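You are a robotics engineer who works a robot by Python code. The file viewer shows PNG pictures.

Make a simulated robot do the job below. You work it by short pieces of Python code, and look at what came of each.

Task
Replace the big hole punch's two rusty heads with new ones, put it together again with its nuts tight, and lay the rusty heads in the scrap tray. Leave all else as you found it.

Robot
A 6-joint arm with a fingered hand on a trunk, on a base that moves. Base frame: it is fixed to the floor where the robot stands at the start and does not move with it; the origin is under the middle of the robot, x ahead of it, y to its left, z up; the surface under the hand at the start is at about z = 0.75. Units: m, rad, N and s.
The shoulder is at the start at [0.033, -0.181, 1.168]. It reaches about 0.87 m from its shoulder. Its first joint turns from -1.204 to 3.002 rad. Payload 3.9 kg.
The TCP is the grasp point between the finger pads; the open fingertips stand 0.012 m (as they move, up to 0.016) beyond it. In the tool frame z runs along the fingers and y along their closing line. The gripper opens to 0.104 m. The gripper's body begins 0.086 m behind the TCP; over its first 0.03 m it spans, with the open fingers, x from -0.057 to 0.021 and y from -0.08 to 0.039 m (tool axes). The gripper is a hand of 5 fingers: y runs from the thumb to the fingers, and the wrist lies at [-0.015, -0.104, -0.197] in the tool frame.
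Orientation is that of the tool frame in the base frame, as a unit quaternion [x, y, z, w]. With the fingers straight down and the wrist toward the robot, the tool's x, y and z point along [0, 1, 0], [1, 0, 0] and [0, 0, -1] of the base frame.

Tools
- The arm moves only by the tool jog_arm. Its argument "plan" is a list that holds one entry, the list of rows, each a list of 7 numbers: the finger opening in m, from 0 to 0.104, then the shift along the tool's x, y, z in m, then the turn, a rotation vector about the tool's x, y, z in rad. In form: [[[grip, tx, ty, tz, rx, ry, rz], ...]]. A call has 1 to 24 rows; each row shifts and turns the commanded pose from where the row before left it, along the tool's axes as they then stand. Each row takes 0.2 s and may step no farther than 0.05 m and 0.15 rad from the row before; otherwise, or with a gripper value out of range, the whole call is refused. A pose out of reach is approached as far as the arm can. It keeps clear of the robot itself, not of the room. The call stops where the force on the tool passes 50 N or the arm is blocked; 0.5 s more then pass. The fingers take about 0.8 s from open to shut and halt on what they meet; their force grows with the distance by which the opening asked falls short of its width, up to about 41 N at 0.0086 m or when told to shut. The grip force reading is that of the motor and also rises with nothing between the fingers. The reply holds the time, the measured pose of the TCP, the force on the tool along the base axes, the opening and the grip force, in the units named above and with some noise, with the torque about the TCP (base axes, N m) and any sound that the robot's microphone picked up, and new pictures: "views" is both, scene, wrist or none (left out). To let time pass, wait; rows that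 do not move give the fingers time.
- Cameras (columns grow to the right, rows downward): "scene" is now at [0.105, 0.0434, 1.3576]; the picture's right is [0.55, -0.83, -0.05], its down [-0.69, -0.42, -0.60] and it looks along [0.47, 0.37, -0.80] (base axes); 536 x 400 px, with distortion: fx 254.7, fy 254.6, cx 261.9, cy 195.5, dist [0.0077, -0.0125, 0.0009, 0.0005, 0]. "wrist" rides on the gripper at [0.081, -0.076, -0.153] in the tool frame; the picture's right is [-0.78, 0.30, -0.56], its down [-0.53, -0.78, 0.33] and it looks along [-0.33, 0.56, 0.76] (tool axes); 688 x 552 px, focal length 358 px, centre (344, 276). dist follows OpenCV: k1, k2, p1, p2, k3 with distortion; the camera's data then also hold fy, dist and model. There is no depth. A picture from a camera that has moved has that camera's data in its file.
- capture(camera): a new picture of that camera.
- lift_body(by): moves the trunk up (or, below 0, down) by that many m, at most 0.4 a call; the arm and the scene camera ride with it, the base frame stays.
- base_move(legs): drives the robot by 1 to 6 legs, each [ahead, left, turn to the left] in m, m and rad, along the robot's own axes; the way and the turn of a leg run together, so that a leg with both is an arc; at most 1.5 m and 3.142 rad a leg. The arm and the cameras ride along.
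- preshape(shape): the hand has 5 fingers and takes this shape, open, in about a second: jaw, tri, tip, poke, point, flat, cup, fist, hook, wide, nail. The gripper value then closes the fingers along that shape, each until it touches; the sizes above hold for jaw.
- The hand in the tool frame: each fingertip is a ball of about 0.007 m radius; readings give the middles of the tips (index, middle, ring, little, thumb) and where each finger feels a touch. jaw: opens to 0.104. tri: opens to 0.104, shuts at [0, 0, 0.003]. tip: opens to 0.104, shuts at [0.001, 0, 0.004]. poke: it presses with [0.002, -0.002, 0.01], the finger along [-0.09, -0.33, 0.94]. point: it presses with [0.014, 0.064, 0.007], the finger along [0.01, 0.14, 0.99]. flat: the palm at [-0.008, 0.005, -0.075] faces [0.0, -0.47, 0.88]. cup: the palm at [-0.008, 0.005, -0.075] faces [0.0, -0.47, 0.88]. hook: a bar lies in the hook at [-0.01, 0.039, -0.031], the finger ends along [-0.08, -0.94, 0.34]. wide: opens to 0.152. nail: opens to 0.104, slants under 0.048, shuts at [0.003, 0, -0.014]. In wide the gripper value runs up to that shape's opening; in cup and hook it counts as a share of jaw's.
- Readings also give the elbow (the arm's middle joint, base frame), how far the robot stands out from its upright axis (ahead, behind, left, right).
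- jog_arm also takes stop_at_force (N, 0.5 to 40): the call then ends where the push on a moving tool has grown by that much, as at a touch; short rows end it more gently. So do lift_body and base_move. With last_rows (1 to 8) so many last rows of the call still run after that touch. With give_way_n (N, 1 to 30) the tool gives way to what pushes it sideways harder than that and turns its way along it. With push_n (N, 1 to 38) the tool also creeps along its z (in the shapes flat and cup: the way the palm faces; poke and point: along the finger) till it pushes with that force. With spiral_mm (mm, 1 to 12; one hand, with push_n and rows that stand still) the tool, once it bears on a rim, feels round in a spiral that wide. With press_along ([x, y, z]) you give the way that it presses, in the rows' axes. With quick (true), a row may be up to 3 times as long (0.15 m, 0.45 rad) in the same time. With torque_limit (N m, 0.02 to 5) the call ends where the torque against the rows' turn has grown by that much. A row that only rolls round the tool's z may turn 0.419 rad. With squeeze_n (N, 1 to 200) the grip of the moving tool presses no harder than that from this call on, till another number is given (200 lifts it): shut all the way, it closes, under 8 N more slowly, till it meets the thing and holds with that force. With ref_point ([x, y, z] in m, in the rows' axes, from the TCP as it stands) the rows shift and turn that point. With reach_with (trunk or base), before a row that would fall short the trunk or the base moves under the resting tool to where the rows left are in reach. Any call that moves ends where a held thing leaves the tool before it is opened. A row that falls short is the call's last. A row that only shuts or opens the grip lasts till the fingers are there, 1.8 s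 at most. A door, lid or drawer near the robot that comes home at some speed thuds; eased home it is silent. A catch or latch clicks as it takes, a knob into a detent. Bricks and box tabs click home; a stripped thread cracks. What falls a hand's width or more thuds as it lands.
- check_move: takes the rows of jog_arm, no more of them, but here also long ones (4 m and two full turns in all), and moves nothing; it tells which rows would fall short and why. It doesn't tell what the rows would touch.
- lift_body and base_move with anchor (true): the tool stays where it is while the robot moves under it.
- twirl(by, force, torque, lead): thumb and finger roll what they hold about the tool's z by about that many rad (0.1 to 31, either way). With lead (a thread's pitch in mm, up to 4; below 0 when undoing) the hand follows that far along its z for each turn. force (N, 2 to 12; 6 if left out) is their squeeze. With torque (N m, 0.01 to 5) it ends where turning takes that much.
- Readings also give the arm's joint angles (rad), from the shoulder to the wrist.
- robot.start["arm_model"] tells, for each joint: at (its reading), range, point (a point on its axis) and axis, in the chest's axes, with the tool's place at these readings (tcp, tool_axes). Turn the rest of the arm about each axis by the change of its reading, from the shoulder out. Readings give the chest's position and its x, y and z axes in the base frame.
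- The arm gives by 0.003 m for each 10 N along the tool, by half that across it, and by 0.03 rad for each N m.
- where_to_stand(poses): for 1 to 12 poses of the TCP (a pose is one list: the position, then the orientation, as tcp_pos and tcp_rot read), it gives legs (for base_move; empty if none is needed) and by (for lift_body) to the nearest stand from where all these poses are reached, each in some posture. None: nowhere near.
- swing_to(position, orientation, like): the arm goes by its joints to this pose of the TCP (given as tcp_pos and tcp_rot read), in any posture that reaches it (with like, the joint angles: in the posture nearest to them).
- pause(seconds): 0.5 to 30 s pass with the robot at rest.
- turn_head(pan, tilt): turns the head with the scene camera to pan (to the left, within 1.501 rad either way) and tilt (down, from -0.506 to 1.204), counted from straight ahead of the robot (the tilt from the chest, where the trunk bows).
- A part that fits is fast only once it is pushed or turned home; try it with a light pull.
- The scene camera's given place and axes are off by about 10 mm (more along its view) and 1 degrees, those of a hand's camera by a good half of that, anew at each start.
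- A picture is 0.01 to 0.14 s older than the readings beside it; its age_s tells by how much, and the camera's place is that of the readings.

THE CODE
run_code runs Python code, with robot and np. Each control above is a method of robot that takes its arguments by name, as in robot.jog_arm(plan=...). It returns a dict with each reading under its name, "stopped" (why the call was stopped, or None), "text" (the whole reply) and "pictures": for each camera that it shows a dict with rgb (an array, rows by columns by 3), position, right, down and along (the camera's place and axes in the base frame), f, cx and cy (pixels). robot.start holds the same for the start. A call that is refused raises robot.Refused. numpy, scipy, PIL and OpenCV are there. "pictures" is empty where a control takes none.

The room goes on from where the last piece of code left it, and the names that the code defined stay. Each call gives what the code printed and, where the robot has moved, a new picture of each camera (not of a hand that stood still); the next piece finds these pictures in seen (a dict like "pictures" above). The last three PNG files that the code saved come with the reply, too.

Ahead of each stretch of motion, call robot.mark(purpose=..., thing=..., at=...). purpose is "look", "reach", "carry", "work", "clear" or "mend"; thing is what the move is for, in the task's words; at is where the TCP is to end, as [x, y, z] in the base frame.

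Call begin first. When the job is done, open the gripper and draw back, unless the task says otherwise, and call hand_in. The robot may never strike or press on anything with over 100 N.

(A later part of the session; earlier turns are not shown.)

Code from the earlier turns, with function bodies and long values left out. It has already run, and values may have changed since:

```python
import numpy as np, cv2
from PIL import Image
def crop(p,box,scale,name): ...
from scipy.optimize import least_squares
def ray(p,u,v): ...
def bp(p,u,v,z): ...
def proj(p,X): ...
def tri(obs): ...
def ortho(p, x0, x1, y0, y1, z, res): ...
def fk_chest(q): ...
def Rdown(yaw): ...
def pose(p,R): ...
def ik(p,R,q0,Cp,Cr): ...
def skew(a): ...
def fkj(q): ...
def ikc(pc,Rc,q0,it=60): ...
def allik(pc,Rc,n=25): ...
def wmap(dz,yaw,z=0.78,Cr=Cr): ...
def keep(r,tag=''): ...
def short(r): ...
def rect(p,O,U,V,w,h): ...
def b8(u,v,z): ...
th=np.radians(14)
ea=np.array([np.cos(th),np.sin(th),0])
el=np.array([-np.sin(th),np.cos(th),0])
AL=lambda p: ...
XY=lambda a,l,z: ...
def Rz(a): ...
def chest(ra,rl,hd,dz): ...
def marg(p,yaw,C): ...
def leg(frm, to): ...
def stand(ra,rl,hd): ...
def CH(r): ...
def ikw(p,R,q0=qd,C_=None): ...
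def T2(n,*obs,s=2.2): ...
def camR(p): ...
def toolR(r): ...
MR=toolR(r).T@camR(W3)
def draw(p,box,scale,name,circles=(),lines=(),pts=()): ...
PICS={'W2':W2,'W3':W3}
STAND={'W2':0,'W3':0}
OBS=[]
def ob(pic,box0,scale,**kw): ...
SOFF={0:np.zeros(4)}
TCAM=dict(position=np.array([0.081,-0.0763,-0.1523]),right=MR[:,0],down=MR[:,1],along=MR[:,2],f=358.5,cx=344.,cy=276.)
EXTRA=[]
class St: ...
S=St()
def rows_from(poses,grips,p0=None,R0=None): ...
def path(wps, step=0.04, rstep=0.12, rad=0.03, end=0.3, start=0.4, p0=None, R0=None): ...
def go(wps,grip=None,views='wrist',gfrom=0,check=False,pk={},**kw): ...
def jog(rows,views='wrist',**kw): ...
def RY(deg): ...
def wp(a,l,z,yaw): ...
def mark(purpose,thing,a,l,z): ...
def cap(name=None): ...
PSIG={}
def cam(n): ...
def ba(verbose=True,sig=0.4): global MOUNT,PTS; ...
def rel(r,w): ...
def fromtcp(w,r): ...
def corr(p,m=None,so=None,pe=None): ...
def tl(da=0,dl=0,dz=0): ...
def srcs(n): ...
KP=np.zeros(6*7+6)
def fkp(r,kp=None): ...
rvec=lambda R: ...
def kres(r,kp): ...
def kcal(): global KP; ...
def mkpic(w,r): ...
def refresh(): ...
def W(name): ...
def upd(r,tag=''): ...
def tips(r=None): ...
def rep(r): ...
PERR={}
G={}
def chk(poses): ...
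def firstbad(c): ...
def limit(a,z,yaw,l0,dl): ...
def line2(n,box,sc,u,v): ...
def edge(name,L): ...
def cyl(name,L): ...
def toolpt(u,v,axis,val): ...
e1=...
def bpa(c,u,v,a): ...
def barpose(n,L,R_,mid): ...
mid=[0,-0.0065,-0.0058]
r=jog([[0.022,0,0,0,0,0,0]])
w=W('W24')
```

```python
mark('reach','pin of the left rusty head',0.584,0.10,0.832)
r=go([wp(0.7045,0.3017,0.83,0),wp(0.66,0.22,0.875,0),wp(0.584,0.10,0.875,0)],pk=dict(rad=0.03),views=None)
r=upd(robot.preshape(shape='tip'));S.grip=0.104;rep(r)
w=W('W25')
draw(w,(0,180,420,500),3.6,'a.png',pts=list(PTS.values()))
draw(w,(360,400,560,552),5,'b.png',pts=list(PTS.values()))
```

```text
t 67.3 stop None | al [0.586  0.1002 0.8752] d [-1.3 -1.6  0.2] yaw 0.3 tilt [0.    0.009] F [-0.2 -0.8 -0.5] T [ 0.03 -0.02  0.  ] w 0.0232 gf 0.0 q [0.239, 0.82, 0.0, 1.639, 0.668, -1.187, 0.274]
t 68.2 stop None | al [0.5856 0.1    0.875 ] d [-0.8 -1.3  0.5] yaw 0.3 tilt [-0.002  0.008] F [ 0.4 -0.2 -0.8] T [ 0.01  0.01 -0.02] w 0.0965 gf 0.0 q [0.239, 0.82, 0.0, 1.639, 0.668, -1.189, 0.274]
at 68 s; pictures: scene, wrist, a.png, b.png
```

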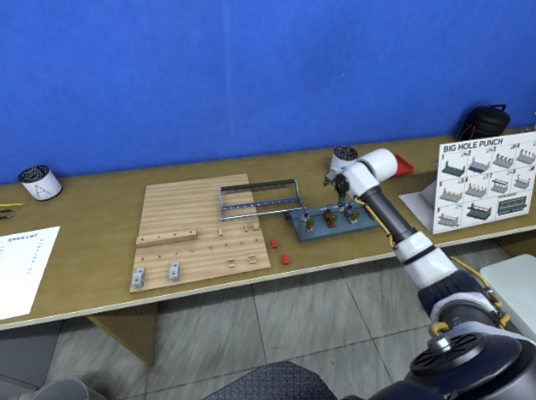

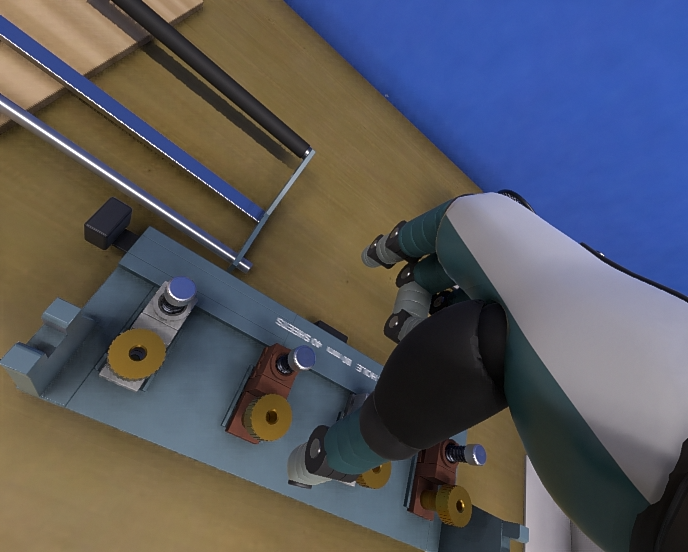

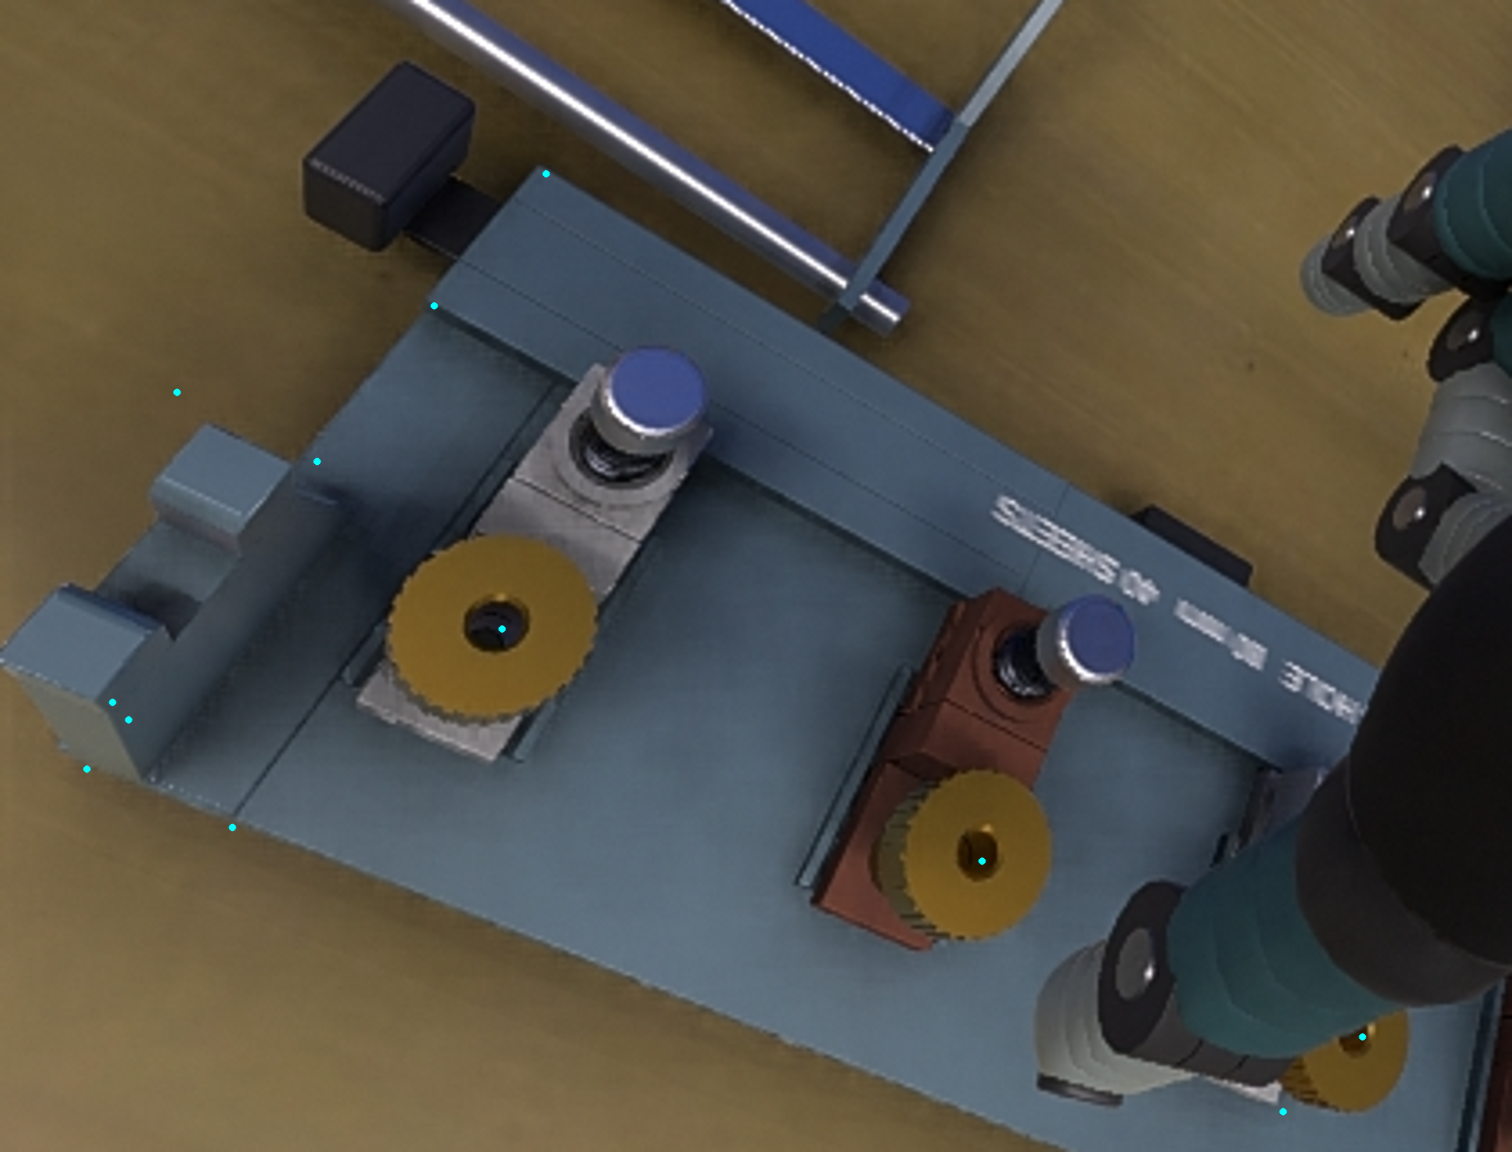

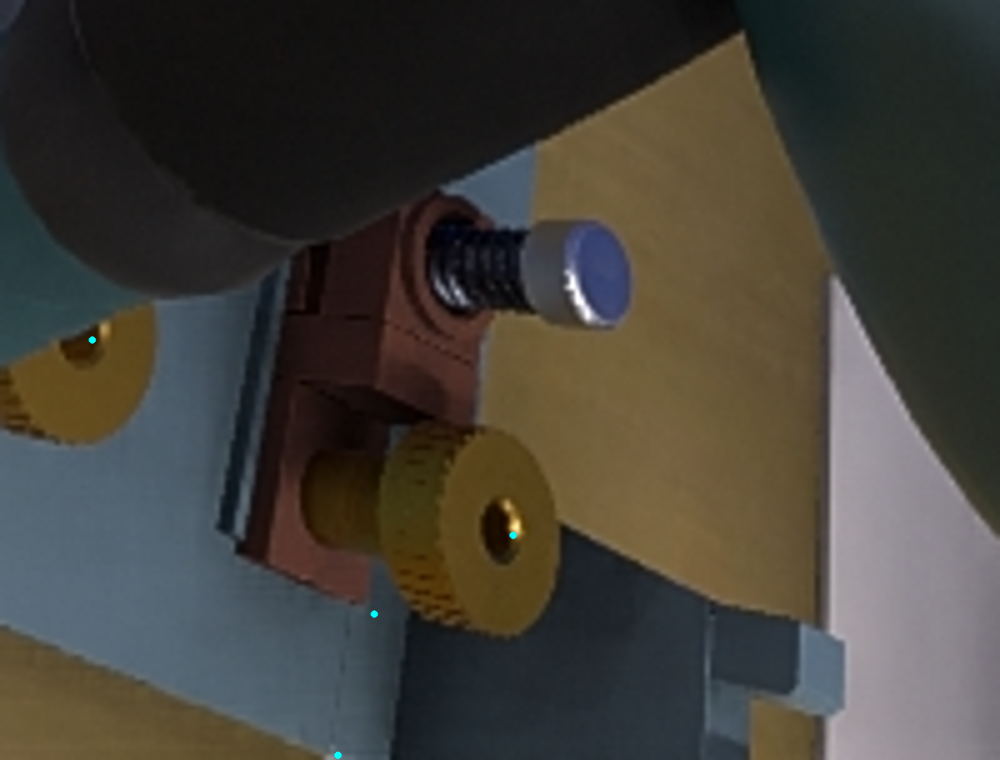

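```python
ob('W25',(0,180),3.6,baseBL=(541,167),stepL=(429,298),seamFL=(234,818),nut1=(496,622),nut2=(978,852),nut3=(1356,1036),tab3R=(1277,1101),pin1=(656,391),pin2=(1095,637),tab1R=(493,759),tab1L=(358,703),tab2L=(819,901),tab2R=(926,949),
   hornL1=(211,424),hornL2=(293,465),hornL3=(96,702),seam1a=(515,475),seam1b=(641,541),seam2b=(1048,750),seam2a=(943,699),speckC=(1250,365))
ob('W25',(360,400),5,nut4=(502,531),pin4=(599,272),tab4R=(365,601),tab4L=(264,560),seam4a=(386,320),seam4b=(477,366),hornR1=(802,622),hornR2=(844,644))
ob('W25',(0,0),1,speckW=(387.3,96.2))
ob('W21',(0,0),2,pin1=(214,477),pin2=(510,643),pin4=(910,868),tab1R=(130,716),tab1L=(35,677),tab3R=(637,935),tab2R=(413,838),tab2L=(350,811),tab4R=(813,1010),speckA=(194,257),speckW=(737,139),stepL=(99,438))
ob('W12',(0,40),5.5,seam2b=(214,676))
ob('W2',(30,250),6,seam1a=(682,722),seam1b=(806,820))
ob('W17',(60,130),3.2,seam1a=(58,495),seam1b=(172,557),seam2a=(447,692),seam2b=(538,738))
EXTRA.append(lambda D,m:[(D['speckA'][2]-0.7495)/0.0008,((D['capL1']+D['capL4'])@ea/2-0.534)/0.0004,(D['nut2'][2]-D['nut1'][2])/0.0004,(D['nut4'][2]-D['nut1'][2])/0.0004,(D['pin2'][2]-D['pin1'][2])/0.0004,(D['pin4'][2]-D['pin1'][2])/0.0004])
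SP,SR=0.0006,0.0015;PSIG['W21']=2
refresh();ba(verbose=['nut','pin','tab','seam','horn','speck','capL1','board'])
for n in PERR:
    p=PICS[n];g=p['given'];Rg=camR(g)@(cv2.Rodrigues(KP[45:48].copy())[0]@MR).T;pg=g['position']-Rg@(TCAM['position']+KP[42:45]);pf,Rf=fkp(p['r'])
    print(n,np.round(AL(PERR[n][:3])*1000,1),np.round(AL(p['r']['tcp_pos']-pf)*1000,1),np.round(AL(pg-pf)*1000,1),'|',np.round(AL(PERR[n][3:])*1000,1),np.round(AL(rvec(toolR(p['r'])@Rf.T))*1000,1),np.round(AL(rvec(Rg@Rf.T))*1000,1))
```

```text
kcal (29, 0.84)
mount [-0.0008  0.001   0.004  -0.0071 -0.0029  0.0069] sd [0.0009 0.001  0.001  0.003  0.002  0.0016] chi 233 386 extra [ 0.  -0.   0.8 -0.5  0.5  0.2 -0.4 -0.2 -0.7  0.1 -0.3  0.4  0.1 -0.2  0.1 -0.4 -0.1]
soff {}
big residuals [('nut3', 'W3', [-0.4, 1.4]), ('restA3', 'W11', [0.1, 1.9])]
W11 [-0.3  0.2  0.3] [ 0.5 -1.1 -0.3]
W12 [0.4 0.6 0.4] [-0.1 -0.9  0.9]
W17 [ 0.3 -0.1 -0. ] [ 1.1 -1.5 -1.1]
W25 [-0.3 -0.7  0.2] [-0.6  1.1  0.3]
W21 [ 0.1 -1.9 -0.2] [-1.3  3.  -1.8]
capL1 [0.5483 0.2191 0.857 ] [0.5 1.  1. ]
nut1 [0.5482 0.1794 0.817 ] [0.5 1.  1.1]
speckA [0.6864 0.2501 0.7498] [0.7 1.1 0.7]
seamFL [0.5161 0.1946 0.7745] [0.5 1.  1.1]
boardBR [0.8901 0.3194 0.7578] [1.3 1.3 1.3]
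speckW [1.013  0.0979 0.7493] [2.7 1.5 1.9]
nut3 [0.5474 0.0199 0.8168] [0.7 1.1 1.1]
speckB [0.8147 0.2913 0.7498] [1.6 1.3 1.2]
boardFR [0.4523 0.333  0.7586] [0.6 1.1 1.3]
nut4 [ 0.5479 -0.06    0.8171] [0.8 1.1 1.1]
tab3R [0.5358 0.0085 0.7819] [0.7 1.1 1.2]
tab4R [ 0.5358 -0.0702  0.7827] [0.9 1.2 1.3]
tab4L [ 0.5359 -0.0491  0.7822] [0.8 1.2 1.3]
seamFR [ 0.5163 -0.076   0.774 ] [0.9 1.2 1.6]
nut2 [0.5476 0.0999 0.817 ] [0.6 1.  1.1]
pin1 [0.5834 0.1793 0.8303] [0.8 1.1 1.9]
pin2 [0.5832 0.0999 0.8302] [1.  1.1 1.9]
tab1R [0.5366 0.1685 0.7779] [0.6 1.  2.5]
tab1L [0.5356 0.1895 0.7839] [0.5 1.1 2.2]
tab2L [0.5378 0.1065 0.7665] [0.8 1.2 3.2]
tab2R [0.5361 0.0889 0.7812] [0.8 1.3 3.2]
seam1a [0.5716 0.1896 0.8008] [0.6 1.1 2. ]
seam1b [0.5715 0.1681 0.7992] [0.7 1.  2.1]
seam2b [0.5718 0.0886 0.7997] [0.6 1.1 1.2]
seam2a [0.5719 0.1102 0.7979] [0.9 1.1 2.5]
pin4 [ 0.5827 -0.0591  0.8303] [1.4 2.2 1.9]
W2 [-0.4 -0.4  0.1] [ 0.6  0.1 -0.2] [-1.3 -1.  -0.7] | [-1.8  0.4 -0.7] [ 1.2 -1.  -2.3] [-0.4 -1.1  0.4]
W3 [ 0.4  0.2 -0.1] [-0.8  0.8 -0.1] [ 0.3  2.  -0.3] | [1.  0.3 1. ] [ 0.   2.1 -2.4] [ 1.1  0.5 -1.7]
W4 [-0.1  0.6 -0.3] [0.2 1.8 0.4] [-1.1  0.6 -1.1] | [0.3 1.5 0.8] [2.2 2.3 1.4] [-0.   2.6  0.2]
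W5 [ 0.2  0.2 -0.1] [ 0.6  1.1 -0.5] [ 0.3  0.4 -0.2] | [-0.6 -1.4  0.1] [-2.3 -2.   1.2] [-3.3  0.8  0. ]
W6 [ 0.1 -0.  -0.1] [ 0.6 -0.8 -0.2] [0.7 1.6 0.3] | [ 0.8 -0.3 -0.4] [-0.7  0.   0.4] [-0.4 -0.   0.3]
W9 [-0.3 -0.  -0.5] [-0.1 -0.7  0.6] [0.5 0.  0.8] | [-0.2  0.8 -0.4] [ 0.2 -0.4  1. ] [ 0.3 -0.8 -1.6]
W11 [-0.3  0.2  0.3] [-0.1  0.1  0.5] [-0.1  0.  -0. ] | [ 0.5 -1.1 -0.3] [ 1.  -2.9 -1.5] [-0.8 -1.  -2. ]
W12 [0.4 0.6 0.4] [2.6 1.2 0.9] [-1.5 -0.2 -0.6] | [-0.1 -0.9  0.9] [-1.  -1.  -1.4] [0.8 2.2 0.1]
W17 [ 0.3 -0.1 -0. ] [ 0.6  0.2 -0.2] [ 1.1 -0.4  0. ] | [ 1.1 -1.5 -1.1] [ 2.2 -3.2  0.8] [ 0.8 -1.9 -0.9]
W25 [-0.3 -0.7  0.2] [-0.4 -1.   0.1] [-1.1 -0.1  0.9] | [-0.6  1.1  0.3] [ 0.6  0.2 -0.7] [ 1.7 -1.2 -0.3]
W21 [ 0.1 -1.9 -0.2] [ 0.2 -1.5 -0.8] [-0.1 -2.4  1.1] | [-1.3  3.  -1.8] [ 0.9  1.4 -0.6] [-0.9 -0.7  0.4]
at 68 s; pictures: none, as the robot has not moved
```

```python
def fuse(r,w=None):
    p,R=fkp(r);w=w or (r['pictures'].get('wrist') if r.get('pictures') else None)
    dp=0.4*(np.array(r['tcp_pos'])-p);dr=0.35*rvec(toolR(r)@R.T)
    if w is not None:
        Rg=camR(w)@(cv2.Rodrigues(KP[45:48].copy())[0]@MR).T;pg=w['position']-Rg@(TCAM['position']+KP[42:45])
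        dp=0.33*(np.array(r['tcp_pos'])-p)+0.28*(pg-p);dr=0.3*rvec(toolR(r)@R.T)+0.28*rvec(Rg@R.T)
    return p+dp,cv2.Rodrigues(dr)[0]@R
def mkpic(w,r):
    p,R=fuse(r,w);q=dict(w);Rc=R@MR
    q.update(position=p+R@TCAM['position'],right=Rc[:,0],down=Rc[:,1],along=Rc[:,2],given=w,r=r);return q
def handpose(n):
    c=cam(n);tc=corr(TCAM);R=camR(c)@camR(tc).T;return c['position']-R@tc['position'],R
HM=np.zeros((552,688),np.uint8)
cv2.fillPoly(HM,[np.array([(688,285),(560,210),(490,185),(440,192),(385,222),(350,245),(330,300),(312,345),(300,390),(280,460),(290,497),(360,482),(420,462),(505,415),(530,490),(580,552),(688,552)],np.int32)],1)
GONE={'capL1','capL2','capL3','capL4','capLb4','capLb3','capR4','capRb4','capR1','capR2','levTipL','levTipR'}
def gray(n):
    p=PICS[n]
    if 'g' not in p['given']: p['given']['g']=cv2.GaussianBlur(cv2.cvtColor(p['rgb'],cv2.COLOR_RGB2GRAY).astype(np.float32),(0,0),0.6)
    return p['given']['g']
MANUAL=set()
def auto(n,sr=7,hw=7,thr=0.88,verbose=True):
    c=cam(n);found=[];have={o[0] for o in OBS if o[1]==n}
    for name,X in PTS.items():
        if name in GONE or name in have or (X-c['position'])@c['along']<0.05: continue
        u,v=proj(c,X)[0]
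        if not(hw+sr+1<u<688-hw-sr-2 and hw+sr+1<v<552-hw-sr-2) or HM[int(v),int(u)]: continue
        d=X-c['position'];d/=np.linalg.norm(d);cand=[]
        for nm,pn,uu,vv in OBS:
            if nm==name and pn!=n and (nm,pn) not in AUTOOBS:
                e=X-cam(pn)['position'];cand.append((-(e@d)/np.linalg.norm(e),pn,uu,vv))
        best=None
        for cs,pn,uu,vv in sorted(cand)[:3]:
            if -cs<np.cos(np.radians(35)): continue
            cr=cam(pn);P3=np.array([X,X+[0.002,0,0],X+[0,0.002,0]]);a=proj(c,P3);b=proj(cr,P3)
            A=(b[1:]-b[0]).T@np.linalg.inv((a[1:]-a[0]).T)
            gx,gy=np.meshgrid(np.arange(-hw,hw+1.),np.arange(-hw,hw+1.))
            T=cv2.remap(gray(pn),(uu-0.5+A[0,0]*gx+A[0,1]*gy).astype(np.float32),(vv-0.5+A[1,0]*gx+A[1,1]*gy).astype(np.float32),cv2.INTER_CUBIC)
            iu,iv=int(round(u-0.5)),int(round(v-0.5));I=gray(n)[iv-hw-sr:iv+hw+sr+1,iu-hw-sr:iu+hw+sr+1]
            M=cv2.matchTemplate(I,T,cv2.TM_CCOEFF_NORMED);j,i=np.unravel_index(M.argmax(),M.shape)
            if not(0<i<2*sr and 0<j<2*sr): continue
            Hs=np.array([[M[j,i+1]+M[j,i-1]-2*M[j,i],(M[j+1,i+1]+M[j-1,i-1]-M[j+1,i-1]-M[j-1,i+1])/4],[0,M[j+1,i]+M[j-1,i]-2*M[j,i]]]);Hs[1,0]=Hs[0,1]
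            if np.linalg.eigvalsh(Hs).max()>-0.01: continue
            o=-np.linalg.solve(Hs,[(M[j,i+1]-M[j,i-1])/2,(M[j+1,i]-M[j-1,i])/2])
            if M[j,i]>thr and np.abs(o).max()<1.2 and (best is None or M[j,i]>best[0]+0.03): best=(M[j,i],iu+i-sr+o[0]+0.5,iv+j-sr+o[1]+0.5)
        if best: found.append((name,best[1],best[2]))
    if not found: print('auto',n,'nothing');return []
    X=np.array([PTS[f[0]] for f in found]);U=np.array([f[1:] for f in found]);so=SOFF.get(STAND[n]);k=PSIG.get(n,1)
    fn=lambda pe:np.r_[((proj(corr(PICS[n],so=so,pe=pe),X)-U)/0.4).ravel(),pe[:3]/SP/k,pe[3:]/SR/k]
    pe=least_squares(fn,np.zeros(6),loss='soft_l1',x_scale=0.001).x;e=np.abs(fn(pe)[:-6].reshape(-1,2)*0.4).max(1)
    good=[f for f,x in zip(found,e) if x<1.2]
    for f in good: OBS.append((f[0],n,f[1],f[2]));AUTOOBS.add((f[0],n))
    PERR[n]=pe
    p,R=handpose(n)
    if verbose: print('auto',n,len(good),'of',len(found),'rms %.2f'%np.sqrt(np.mean(e[e<1.2]**2)),'perr',np.round(AL(pe[:3])*1000,1),np.round(AL(pe[3:])*1000,1),'hand',AL(p),'tilt',np.round(AL(R[:,2])[:2],4),'yaw %.2f'%np.degrees(np.arctan2(R[1,1],R[0,1])-th))
    return good
AUTOOBS=set()
OBS[:]=[o for o in OBS if not(o[0]=='tab2L' or (o[0]=='restA3' and o[1]=='W11'))];PTS.pop('tab2L',None)
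refresh();ba(verbose=None)
for n in ('W13','W14','W16','W18','W24','W8'): auto(n)
ba(verbose=['nut','pin','peg'])
```

```text
kcal (29, 0.84)
mount [-0.0008  0.0014  0.0042 -0.0061 -0.0028  0.0063] sd [0.0009 0.001  0.001  0.003  0.002  0.0016] chi 207 380 extra [ 0.  -0.1  0.7 -0.5  0.4  0.1 -0.4 -0.2 -0.6  0.1 -0.3  0.4  0.3 -0.2  0.1 -0.4 -0.1]
soff {}
big residuals [('nut3', 'W3', [-0.4, 1.3])]
W11 [-0.2  0.4  0.3] [ 0.2 -0.5  0.2]
W12 [0.2 0.5 0.3] [-0.2 -0.9  0.8]
W17 [-0.2 -0.  -0. ] [ 1.  -0.7 -1.3]
W25 [ 0.2 -0.2 -0. ] [-0.5  1.1  0.3]
W21 [ 0.2 -0.7 -0.2] [-0.4  2.6 -1.9]
auto W13 5 of 5 rms 0.59 perr [-0.1  0.6  0.2] [-0.2  0.1  1.8] hand [ 0.5344 -0.0928  0.8541] tilt [ 0.0012 -0.0016] yaw -0.04
auto W14 8 of 8 rms 0.57 perr [ 0.2  0.8 -0.1] [-0.7 -0.2  1.1] hand [ 0.5343 -0.0928  0.8727] tilt [ 0.0013 -0.0019] yaw -0.00
auto W16 7 of 9 rms 0.40 perr [-0.5 -0.8  0.3] [ 1.6 -0.3  0.3] hand [0.4642 0.2832 0.7632] tilt [-0.0018  0.0033] yaw -0.04
auto W18 4 of 5 rms 0.51 perr [-0.3  0.7  0. ] [ 1.5 -0.4 -2.3] hand [0.5818 0.0595 0.8386] tilt [-0.0016 -0.0022] yaw -0.21
auto W24 2 of 2 rms 0.78 perr [ 0.5 -0.3 -0.1] [0.5 0.4 1. ] hand [0.7057 0.3011 0.7616] tilt [-0.0038  0.0407] yaw 0.36
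auto W8 18 of 19 rms 0.48 perr [0.1 0.1 0.6] [-0.4  0.7 -0.6] hand [0.5346 0.2132 0.8725] tilt [0.0042 0.0008] yaw -0.09
mount [-0.0007  0.0013  0.0038 -0.0062 -0.003   0.0067] sd [0.0009 0.0009 0.0009 0.0022 0.0017 0.0012] chi 259 468 extra [-0.  -0.1  0.7 -0.6  0.4 -0.4 -0.4 -0.1 -0.5  0.1 -0.4  0.4  0.2 -0.2  0.2 -0.4 -0.1]
soff {}
big residuals []
W14 [ 0.2  0.4 -0.2] [-0.6 -0.3  0.8]
W16 [-0.3 -0.6  0.1] [ 0.3 -0.4 -0.3]
W18 [-0.2  0.4 -0. ] [ 1.  -0.5 -1.4]
W24 [ 0.3 -0.1  0.1] [0.3 0.  0.4]
W8 [-0.   0.1  0.5] [-0.3  0.3 -1.4]
nut1 [0.5482 0.1793 0.8167] [0.5 1.  1. ]
nut3 [0.5477 0.0195 0.8165] [0.6 1.  1. ]
peg8 [0.5522 0.3554 0.7697] [0.6 1.  1. ]
peg7 [0.5537 0.4042 0.7697] [0.6 1.1 1.1]
peg6 [0.5556 0.4538 0.7687] [1.8 2.3 3.3]
nut4 [ 0.5482 -0.0603  0.8168] [0.6 1.1 1. ]
nut2 [0.5478 0.0996 0.8166] [0.5 1.  1.1]
pin1 [0.5835 0.1792 0.8299] [0.8 1.1 1.9]
pin2 [0.5833 0.0996 0.8298] [1.  1.1 1.9]
pin4 [ 0.5829 -0.0595  0.8299] [1.3 2.1 1.9]
at 68 s; pictures: none, as the robot has not moved
```

```python
S.fix=None
def look(n,**kw):
    w=W(n);auto(n,**kw);S.p,S.R=handpose(n);return cam(n)
def tips(r=None):
    return [S.p+S.R@np.array(S.r['fingertips'][i]) for i in (0,4)]
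def circ(c,r,n=40): return [np.array(c)+r*(np.cos(t)*ea+np.sin(t)*el) for t in np.linspace(0,2*np.pi,n)]
S.p,S.R=handpose('W25')
pin2=PTS['pin2'].copy();A2=AL(pin2);print(A2)
r=go([(pin2+RY(30)@[0,0.001,0]+[0,0,0.02],RY(30))],grip=0.027,pk=dict(step=0.012))
w=look('W26');print(r['fingertips'])
draw(w,(200,230,440,450),5,'a.png',circles=[(t,0.007) for t in tips()],pts=list(PTS.values()),lines=[circ(pin2,0.007),circ(pin2-[0,0,0.008],0.007)])
```

```text
[0.5833 0.0996 0.8298]
t 72.3 stop None | al [0.5858 0.1011 0.848 ] d [-1.5  1.   2.7] yaw 29.7 tilt [ 0.001 -0.001] F [ 0.4 -0.9 -0.7] T [0.   0.   0.02] w 0.0251 gf 0.1 q [0.319, 0.85, 0.0, 1.445, 1.082, -1.166, -0.429]
auto W26 12 of 15 rms 0.59 perr [ 0.1 -0.3  0.5] [-0.3 -1.   0.9] hand [0.5847 0.1009 0.8497] tilt [0.0033 0.0004] yaw 29.71
[[0.0009, 0.0192, 0.0045], [-0.0087, -0.0036, -0.0472], [-0.0252, -0.0071, -0.056], [-0.0366, -0.0079, -0.062], [0.0001, -0.0196, 0.0037]]
at 72 s; pictures: scene, wrist, a.png
```

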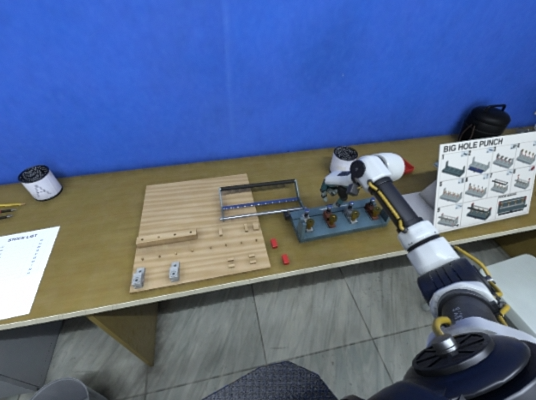

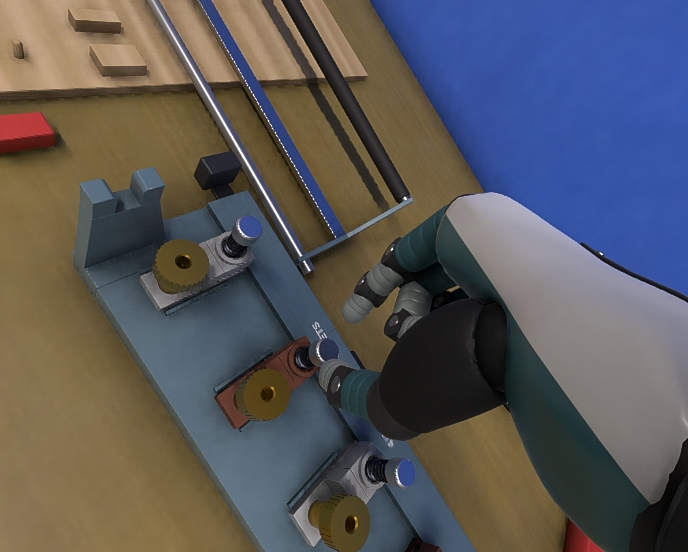

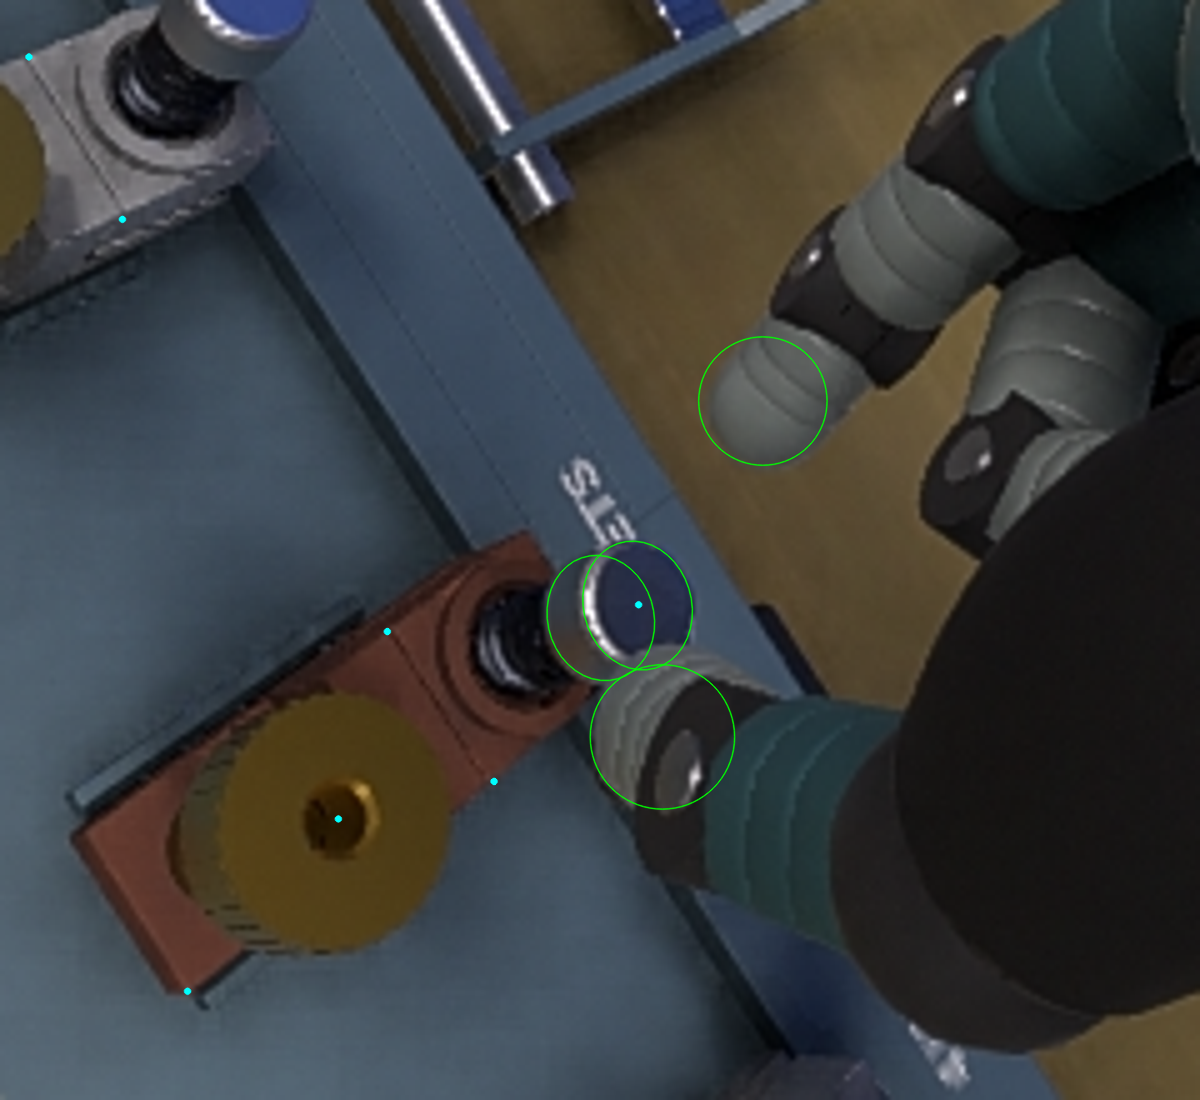

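```python
draw(cam('W26'),(0,0,400,320),3.6,'b.png',pts=list(PTS.values()))
ba(verbose=['pin','nut2']);S.p,S.R=handpose('W26');pin2=PTS['pin2'].copy()
def over(X,yaw,dz,off=(0.0004,-0.0005)):
    R=RY(yaw);return (np.array(X)-R@[off[0],off[1],0]+[0,0,dz],R)
r=go([over(pin2,30,-0.0012)],pk=dict(step=0.01),stop_at_force=3)
w=look('W27')
draw(w,(270,270,410,400),6,'a.png',circles=[(t,0.007) for t in tips()],lines=[circ(pin2,0.007),circ(pin2-[0,0,0.008],0.007)])
print('pin in tool',S.R.T@(pin2-S.p),r['fingertips'])
```

```text
mount [-0.0006  0.0012  0.0038 -0.0066 -0.0033  0.0064] sd [0.0008 0.0008 0.0008 0.0021 0.0016 0.0012] chi 280 492 extra [-0.1 -0.1  0.7 -0.6  0.4 -0.3 -0.5 -0.1 -0.8  0.1 -0.1  0.4  0.1 -0.3  0.3 -0.4 -0.1]
soff {}
big residuals []
W16 [-0.3 -0.6  0.1] [ 0.3 -0.4 -0.3]
W18 [-0.2  0.4 -0.1] [ 1.1 -0.6 -1.3]
W24 [ 0.2 -0.1 -0.1] [0.2 0.2 0.5]
W8 [-0.   0.2  0.5] [-0.2  0.4 -1.5]
W26 [ 0.  -0.2  0.4] [-0.4 -1.   0.5]
nut2 [0.5477 0.0997 0.8165] [0.5 0.8 1. ]
pin1 [0.5837 0.1793 0.8295] [0.6 0.8 1.3]
pin2 [0.5835 0.0994 0.8294] [0.7 0.8 1.3]
pin4 [ 0.583  -0.06    0.8295] [0.9 1.4 1.3]
t 73.7 stop None | al [0.5863 0.1001 0.8262] d [-1.  -1.3  0.8] yaw 30.3 tilt [-0.001 -0.006] F [-0.1 -0.5  0.1] T [ 0.02 -0.03  0.  ] w 0.027 gf 0.1 q [0.328, 0.812, 0.0, 1.388, 1.065, -1.148, -0.489]
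auto W27 10 of 11 rms 0.77 perr [-1.2 -1.1  1.4] [-3.3 -0.2 -1.7] hand [0.5838 0.0987 0.8282] tilt [-0.001  -0.0084] yaw 30.12
pin in tool [ 0.0008  0.0001 -0.0012] [[0.0002, 0.0208, 0.0036], [-0.0087, -0.0036, -0.0472], [-0.025, -0.0062, -0.0547], [-0.0366, -0.0079, -0.062], [-0.0011, -0.0202, 0.0029]]
at 74 s; pictures: scene, wrist, b.png, a.png
```

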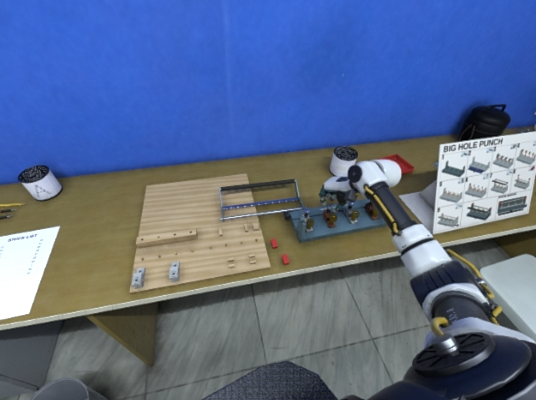

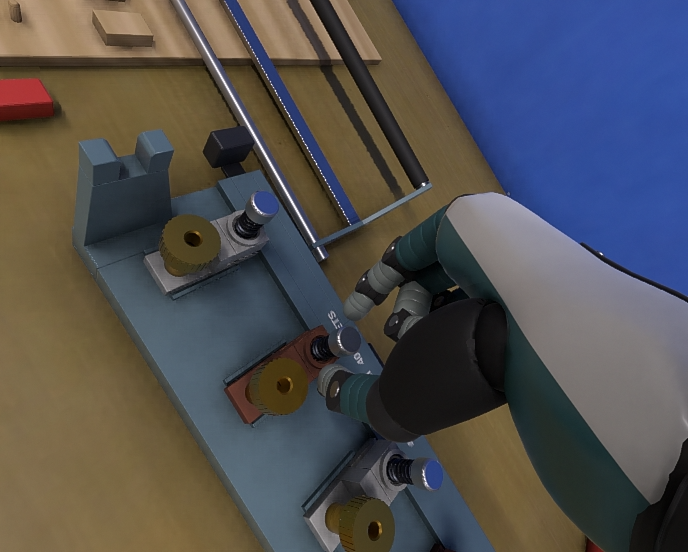

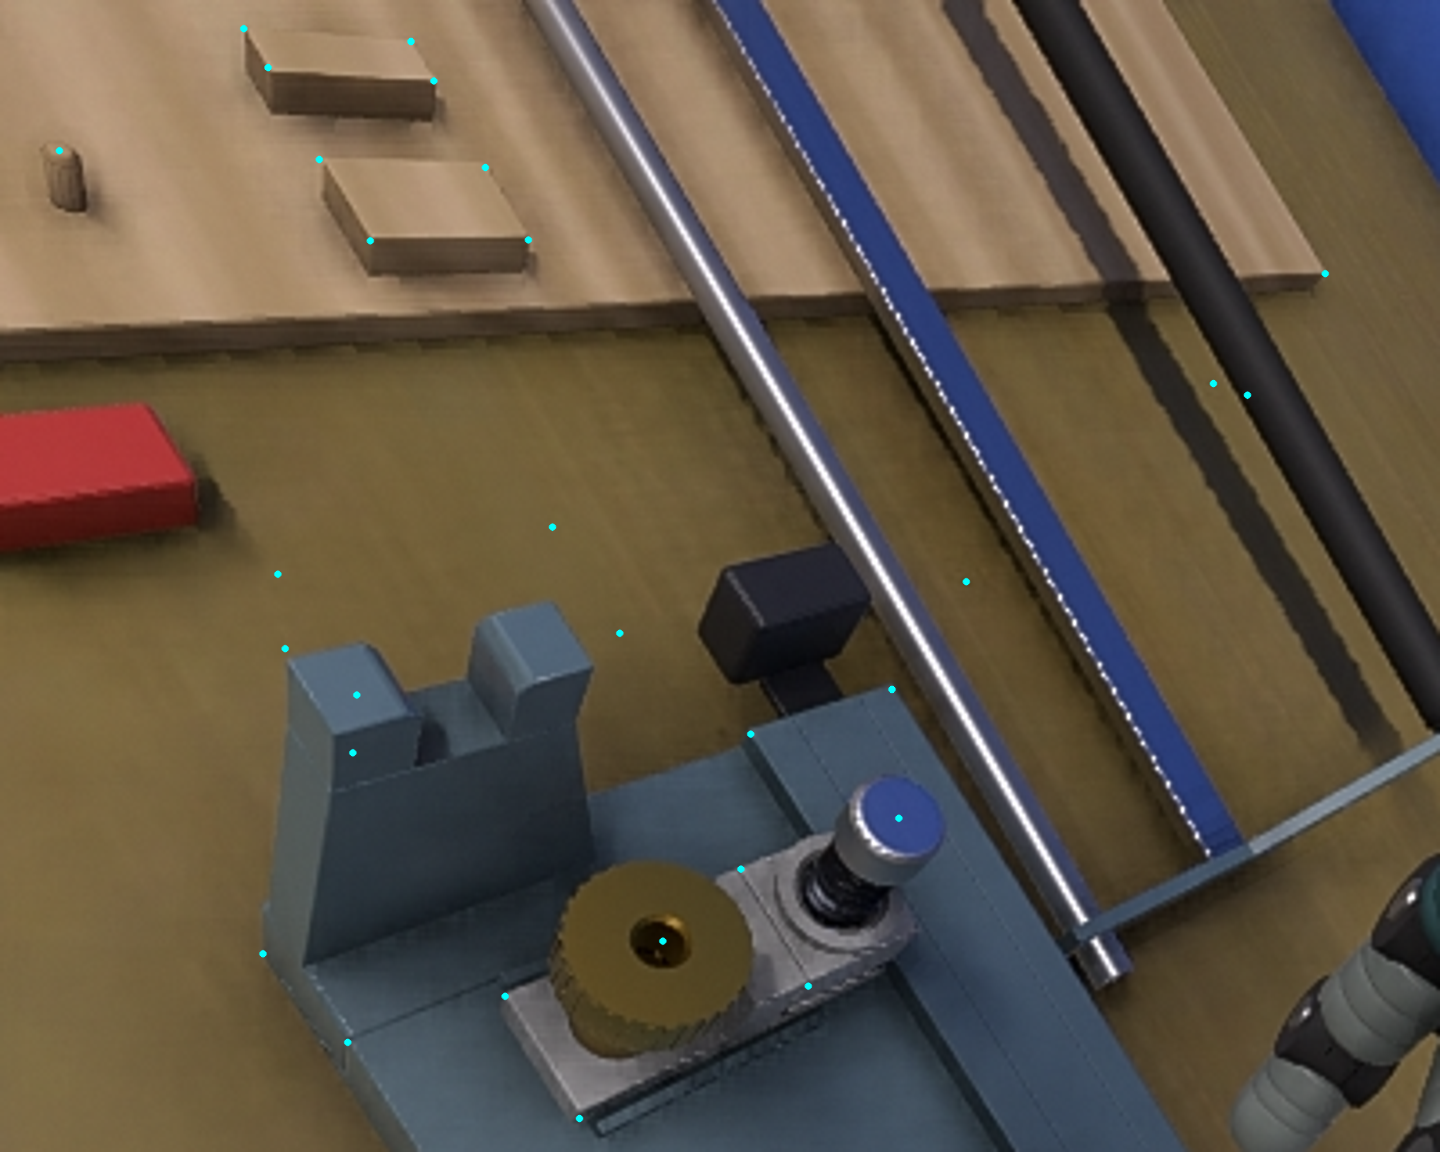

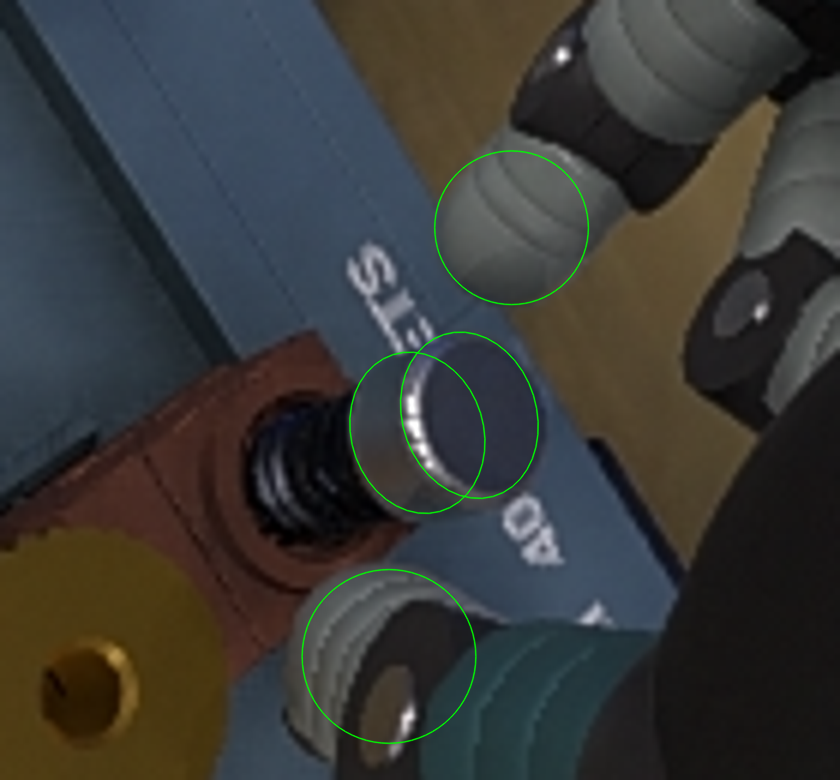

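```python
r=jog([[0,0,0,0,0,0,0]],squeeze_n=12);w=look('W28');print(r['fingertips'])
G['pin2']=(S.p.copy(),S.R.copy())
ia=draw(w,(270,270,410,400),5,None)
GONE|={'pin2'}
mark('work','pin of the left rusty head',0.5838,0.099,0.878)
r=jog([[0]+tl(0,0,k)+[0,0,0] for k in (0.003,0.005,0.008,0.01,0.01,0.008,0.004)],stop_at_force=8)
w=look('W29');print(r['fingertips'])
ib=draw(w,(240,290,380,420),5,None,pts=[pin2])
Image.fromarray(np.hstack([ia,ib])).save('a.png')
```

```text
t 75.2 stop None | al [0.5863 0.0996 0.8262] d [-0.8 -0.9  1.1] yaw 30.2 tilt [-0.001 -0.008] F [ 0.3  0.8 -0.5] T [ 0.02 -0.01  0.01] w 0.011 gf 5.2 q [0.328, 0.812, 0.0, 1.388, 1.063, -1.148, -0.489]
   > mean force: [-0.23, 0.01, 0.17]
   > touch: [[0.0018, 0.006, 0.0038], -, -, -, [0.0017, -0.0097, 0.0037]]
auto W28 7 of 13 rms 0.49 perr [-0.9 -0.8  1.1] [-2.1 -1.7 -1.1] hand [0.5843 0.0988 0.828 ] tilt [ 0.0007 -0.0082] yaw 30.15
[[0.0014, 0.011, 0.0048], [-0.0089, -0.0028, -0.0514], [-0.025, -0.0061, -0.0595], [-0.0355, -0.0084, -0.0667], [0.0, -0.0146, 0.0028]]
t 77.6 stop None | al [0.5851 0.0999 0.8746] d [-1.5 -1.3  1.3] yaw 30.2 tilt [-0.001 -0.008] F [-0.1 -0.2  0.1] T [0.02 0.   0.01] w 0.0103 gf 5.3 q [0.328, 0.894, 0.0, 1.492, 1.108, -1.206, -0.394]
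   > touch: [[0.0022, 0.0057, 0.0034], -, -, -, [0.0017, -0.0094, 0.0035]]
auto W29 13 of 16 rms 0.46 perr [-0.3 -0.3  0.8] [-0.1 -0.5  0.2] hand [0.5836 0.0993 0.876 ] tilt [-0.0008 -0.0061] yaw 30.22
[[0.0014, 0.011, 0.0048], [-0.0093, -0.0018, -0.0584], [-0.0251, -0.0063, -0.0635], [-0.0363, -0.0057, -0.0683], [-0.0004, -0.0148, 0.0034]]
at 78 s; pictures: scene, wrist, a.png
```

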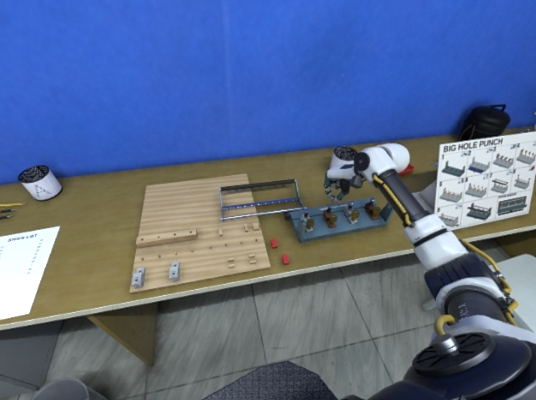

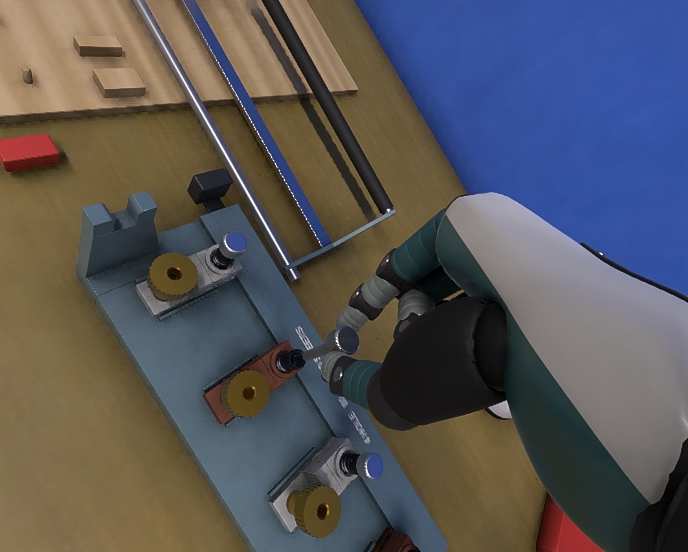

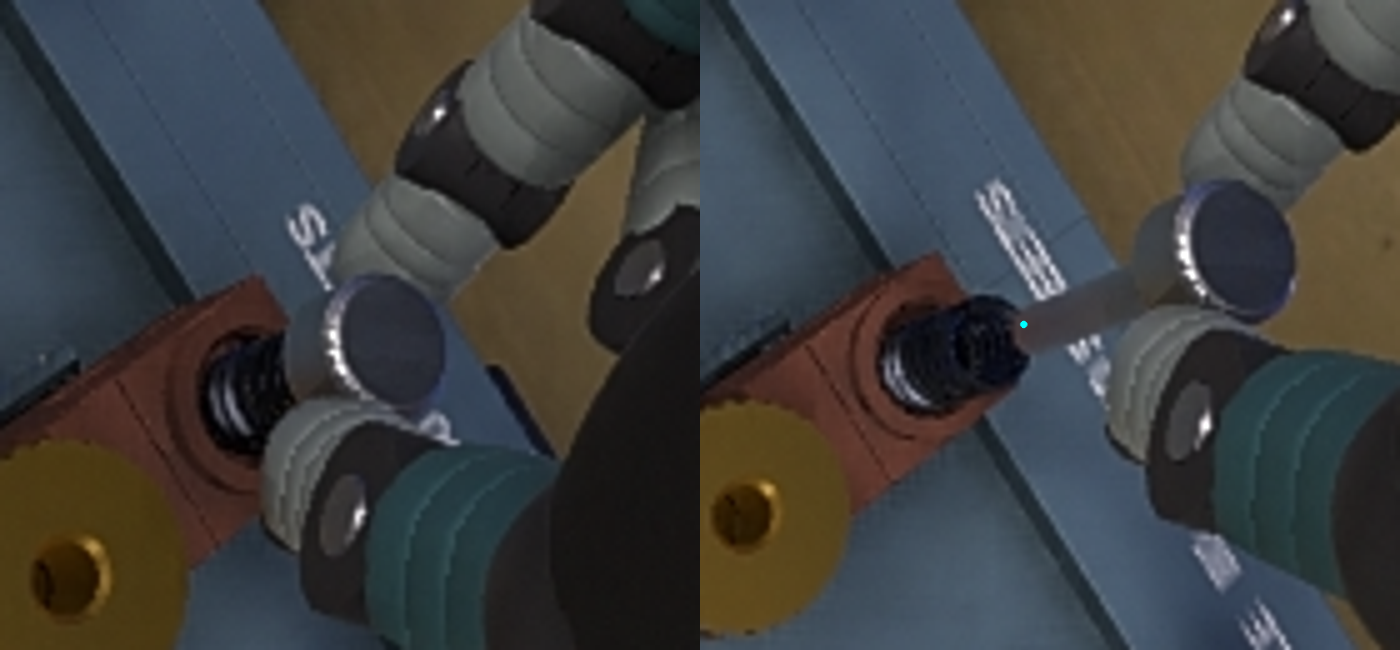

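```python
wps=[wp(0.586,0.104,0.895,30),wp(0.60,0.30,0.895,35),wp(0.611,0.556,0.885,52),wp(0.611,0.556,0.857,52)]
ps=path(wps,rad=0.025);c=chk(ps+[wp(0.611,0.56,0.80,52)]);print(len(ps),c['text'][:200])
if firstbad(c) is None:
    mark('carry','pin of the left rusty head',0.611,0.556,0.81)
    r=go(wps,pk=dict(rad=0.025))
    w=look('W30')
    draw(w,(0,150,440,552),3.4,'a.png',pts=list(PTS.values()))
    draw(w,(250,290,390,410),8,'b.png')
```

```text
15 every row is in reach
fingertips at the last pose, as now bent (base frame): [[0.463, 0.702, 0.797], [0.467, 0.686, 0.859], [0.48, 0.676, 0.864], [0.491, 0.671, 0.869], [0.453, 0.678, 0.797]]
t 81.1 stop None | al [0.6133 0.5562 0.8562] d [-0.9 -0.5  1.6] yaw 51.6 tilt [ 0.002 -0.004] F [ 0.7 -0.7  0.3] T [-0.   -0.02 -0.03] w 0.0101 gf 5.9 q [0.723, -0.225, 0.0, 1.246, 0.169, -1.388, -0.579]
   > touch: [[0.0006, 0.0057, 0.0038], -, -, -, [0.0022, -0.0092, 0.0032]]
auto W30 1 of 1 rms 0.13 perr [0.2 0.2 0.2] [-0.2 -0.6  0.7] hand [0.6129 0.556  0.8575] tilt [ 0.0037 -0.0024] yaw 51.67
at 81 s; pictures: scene, wrist, a.png, b.png
```

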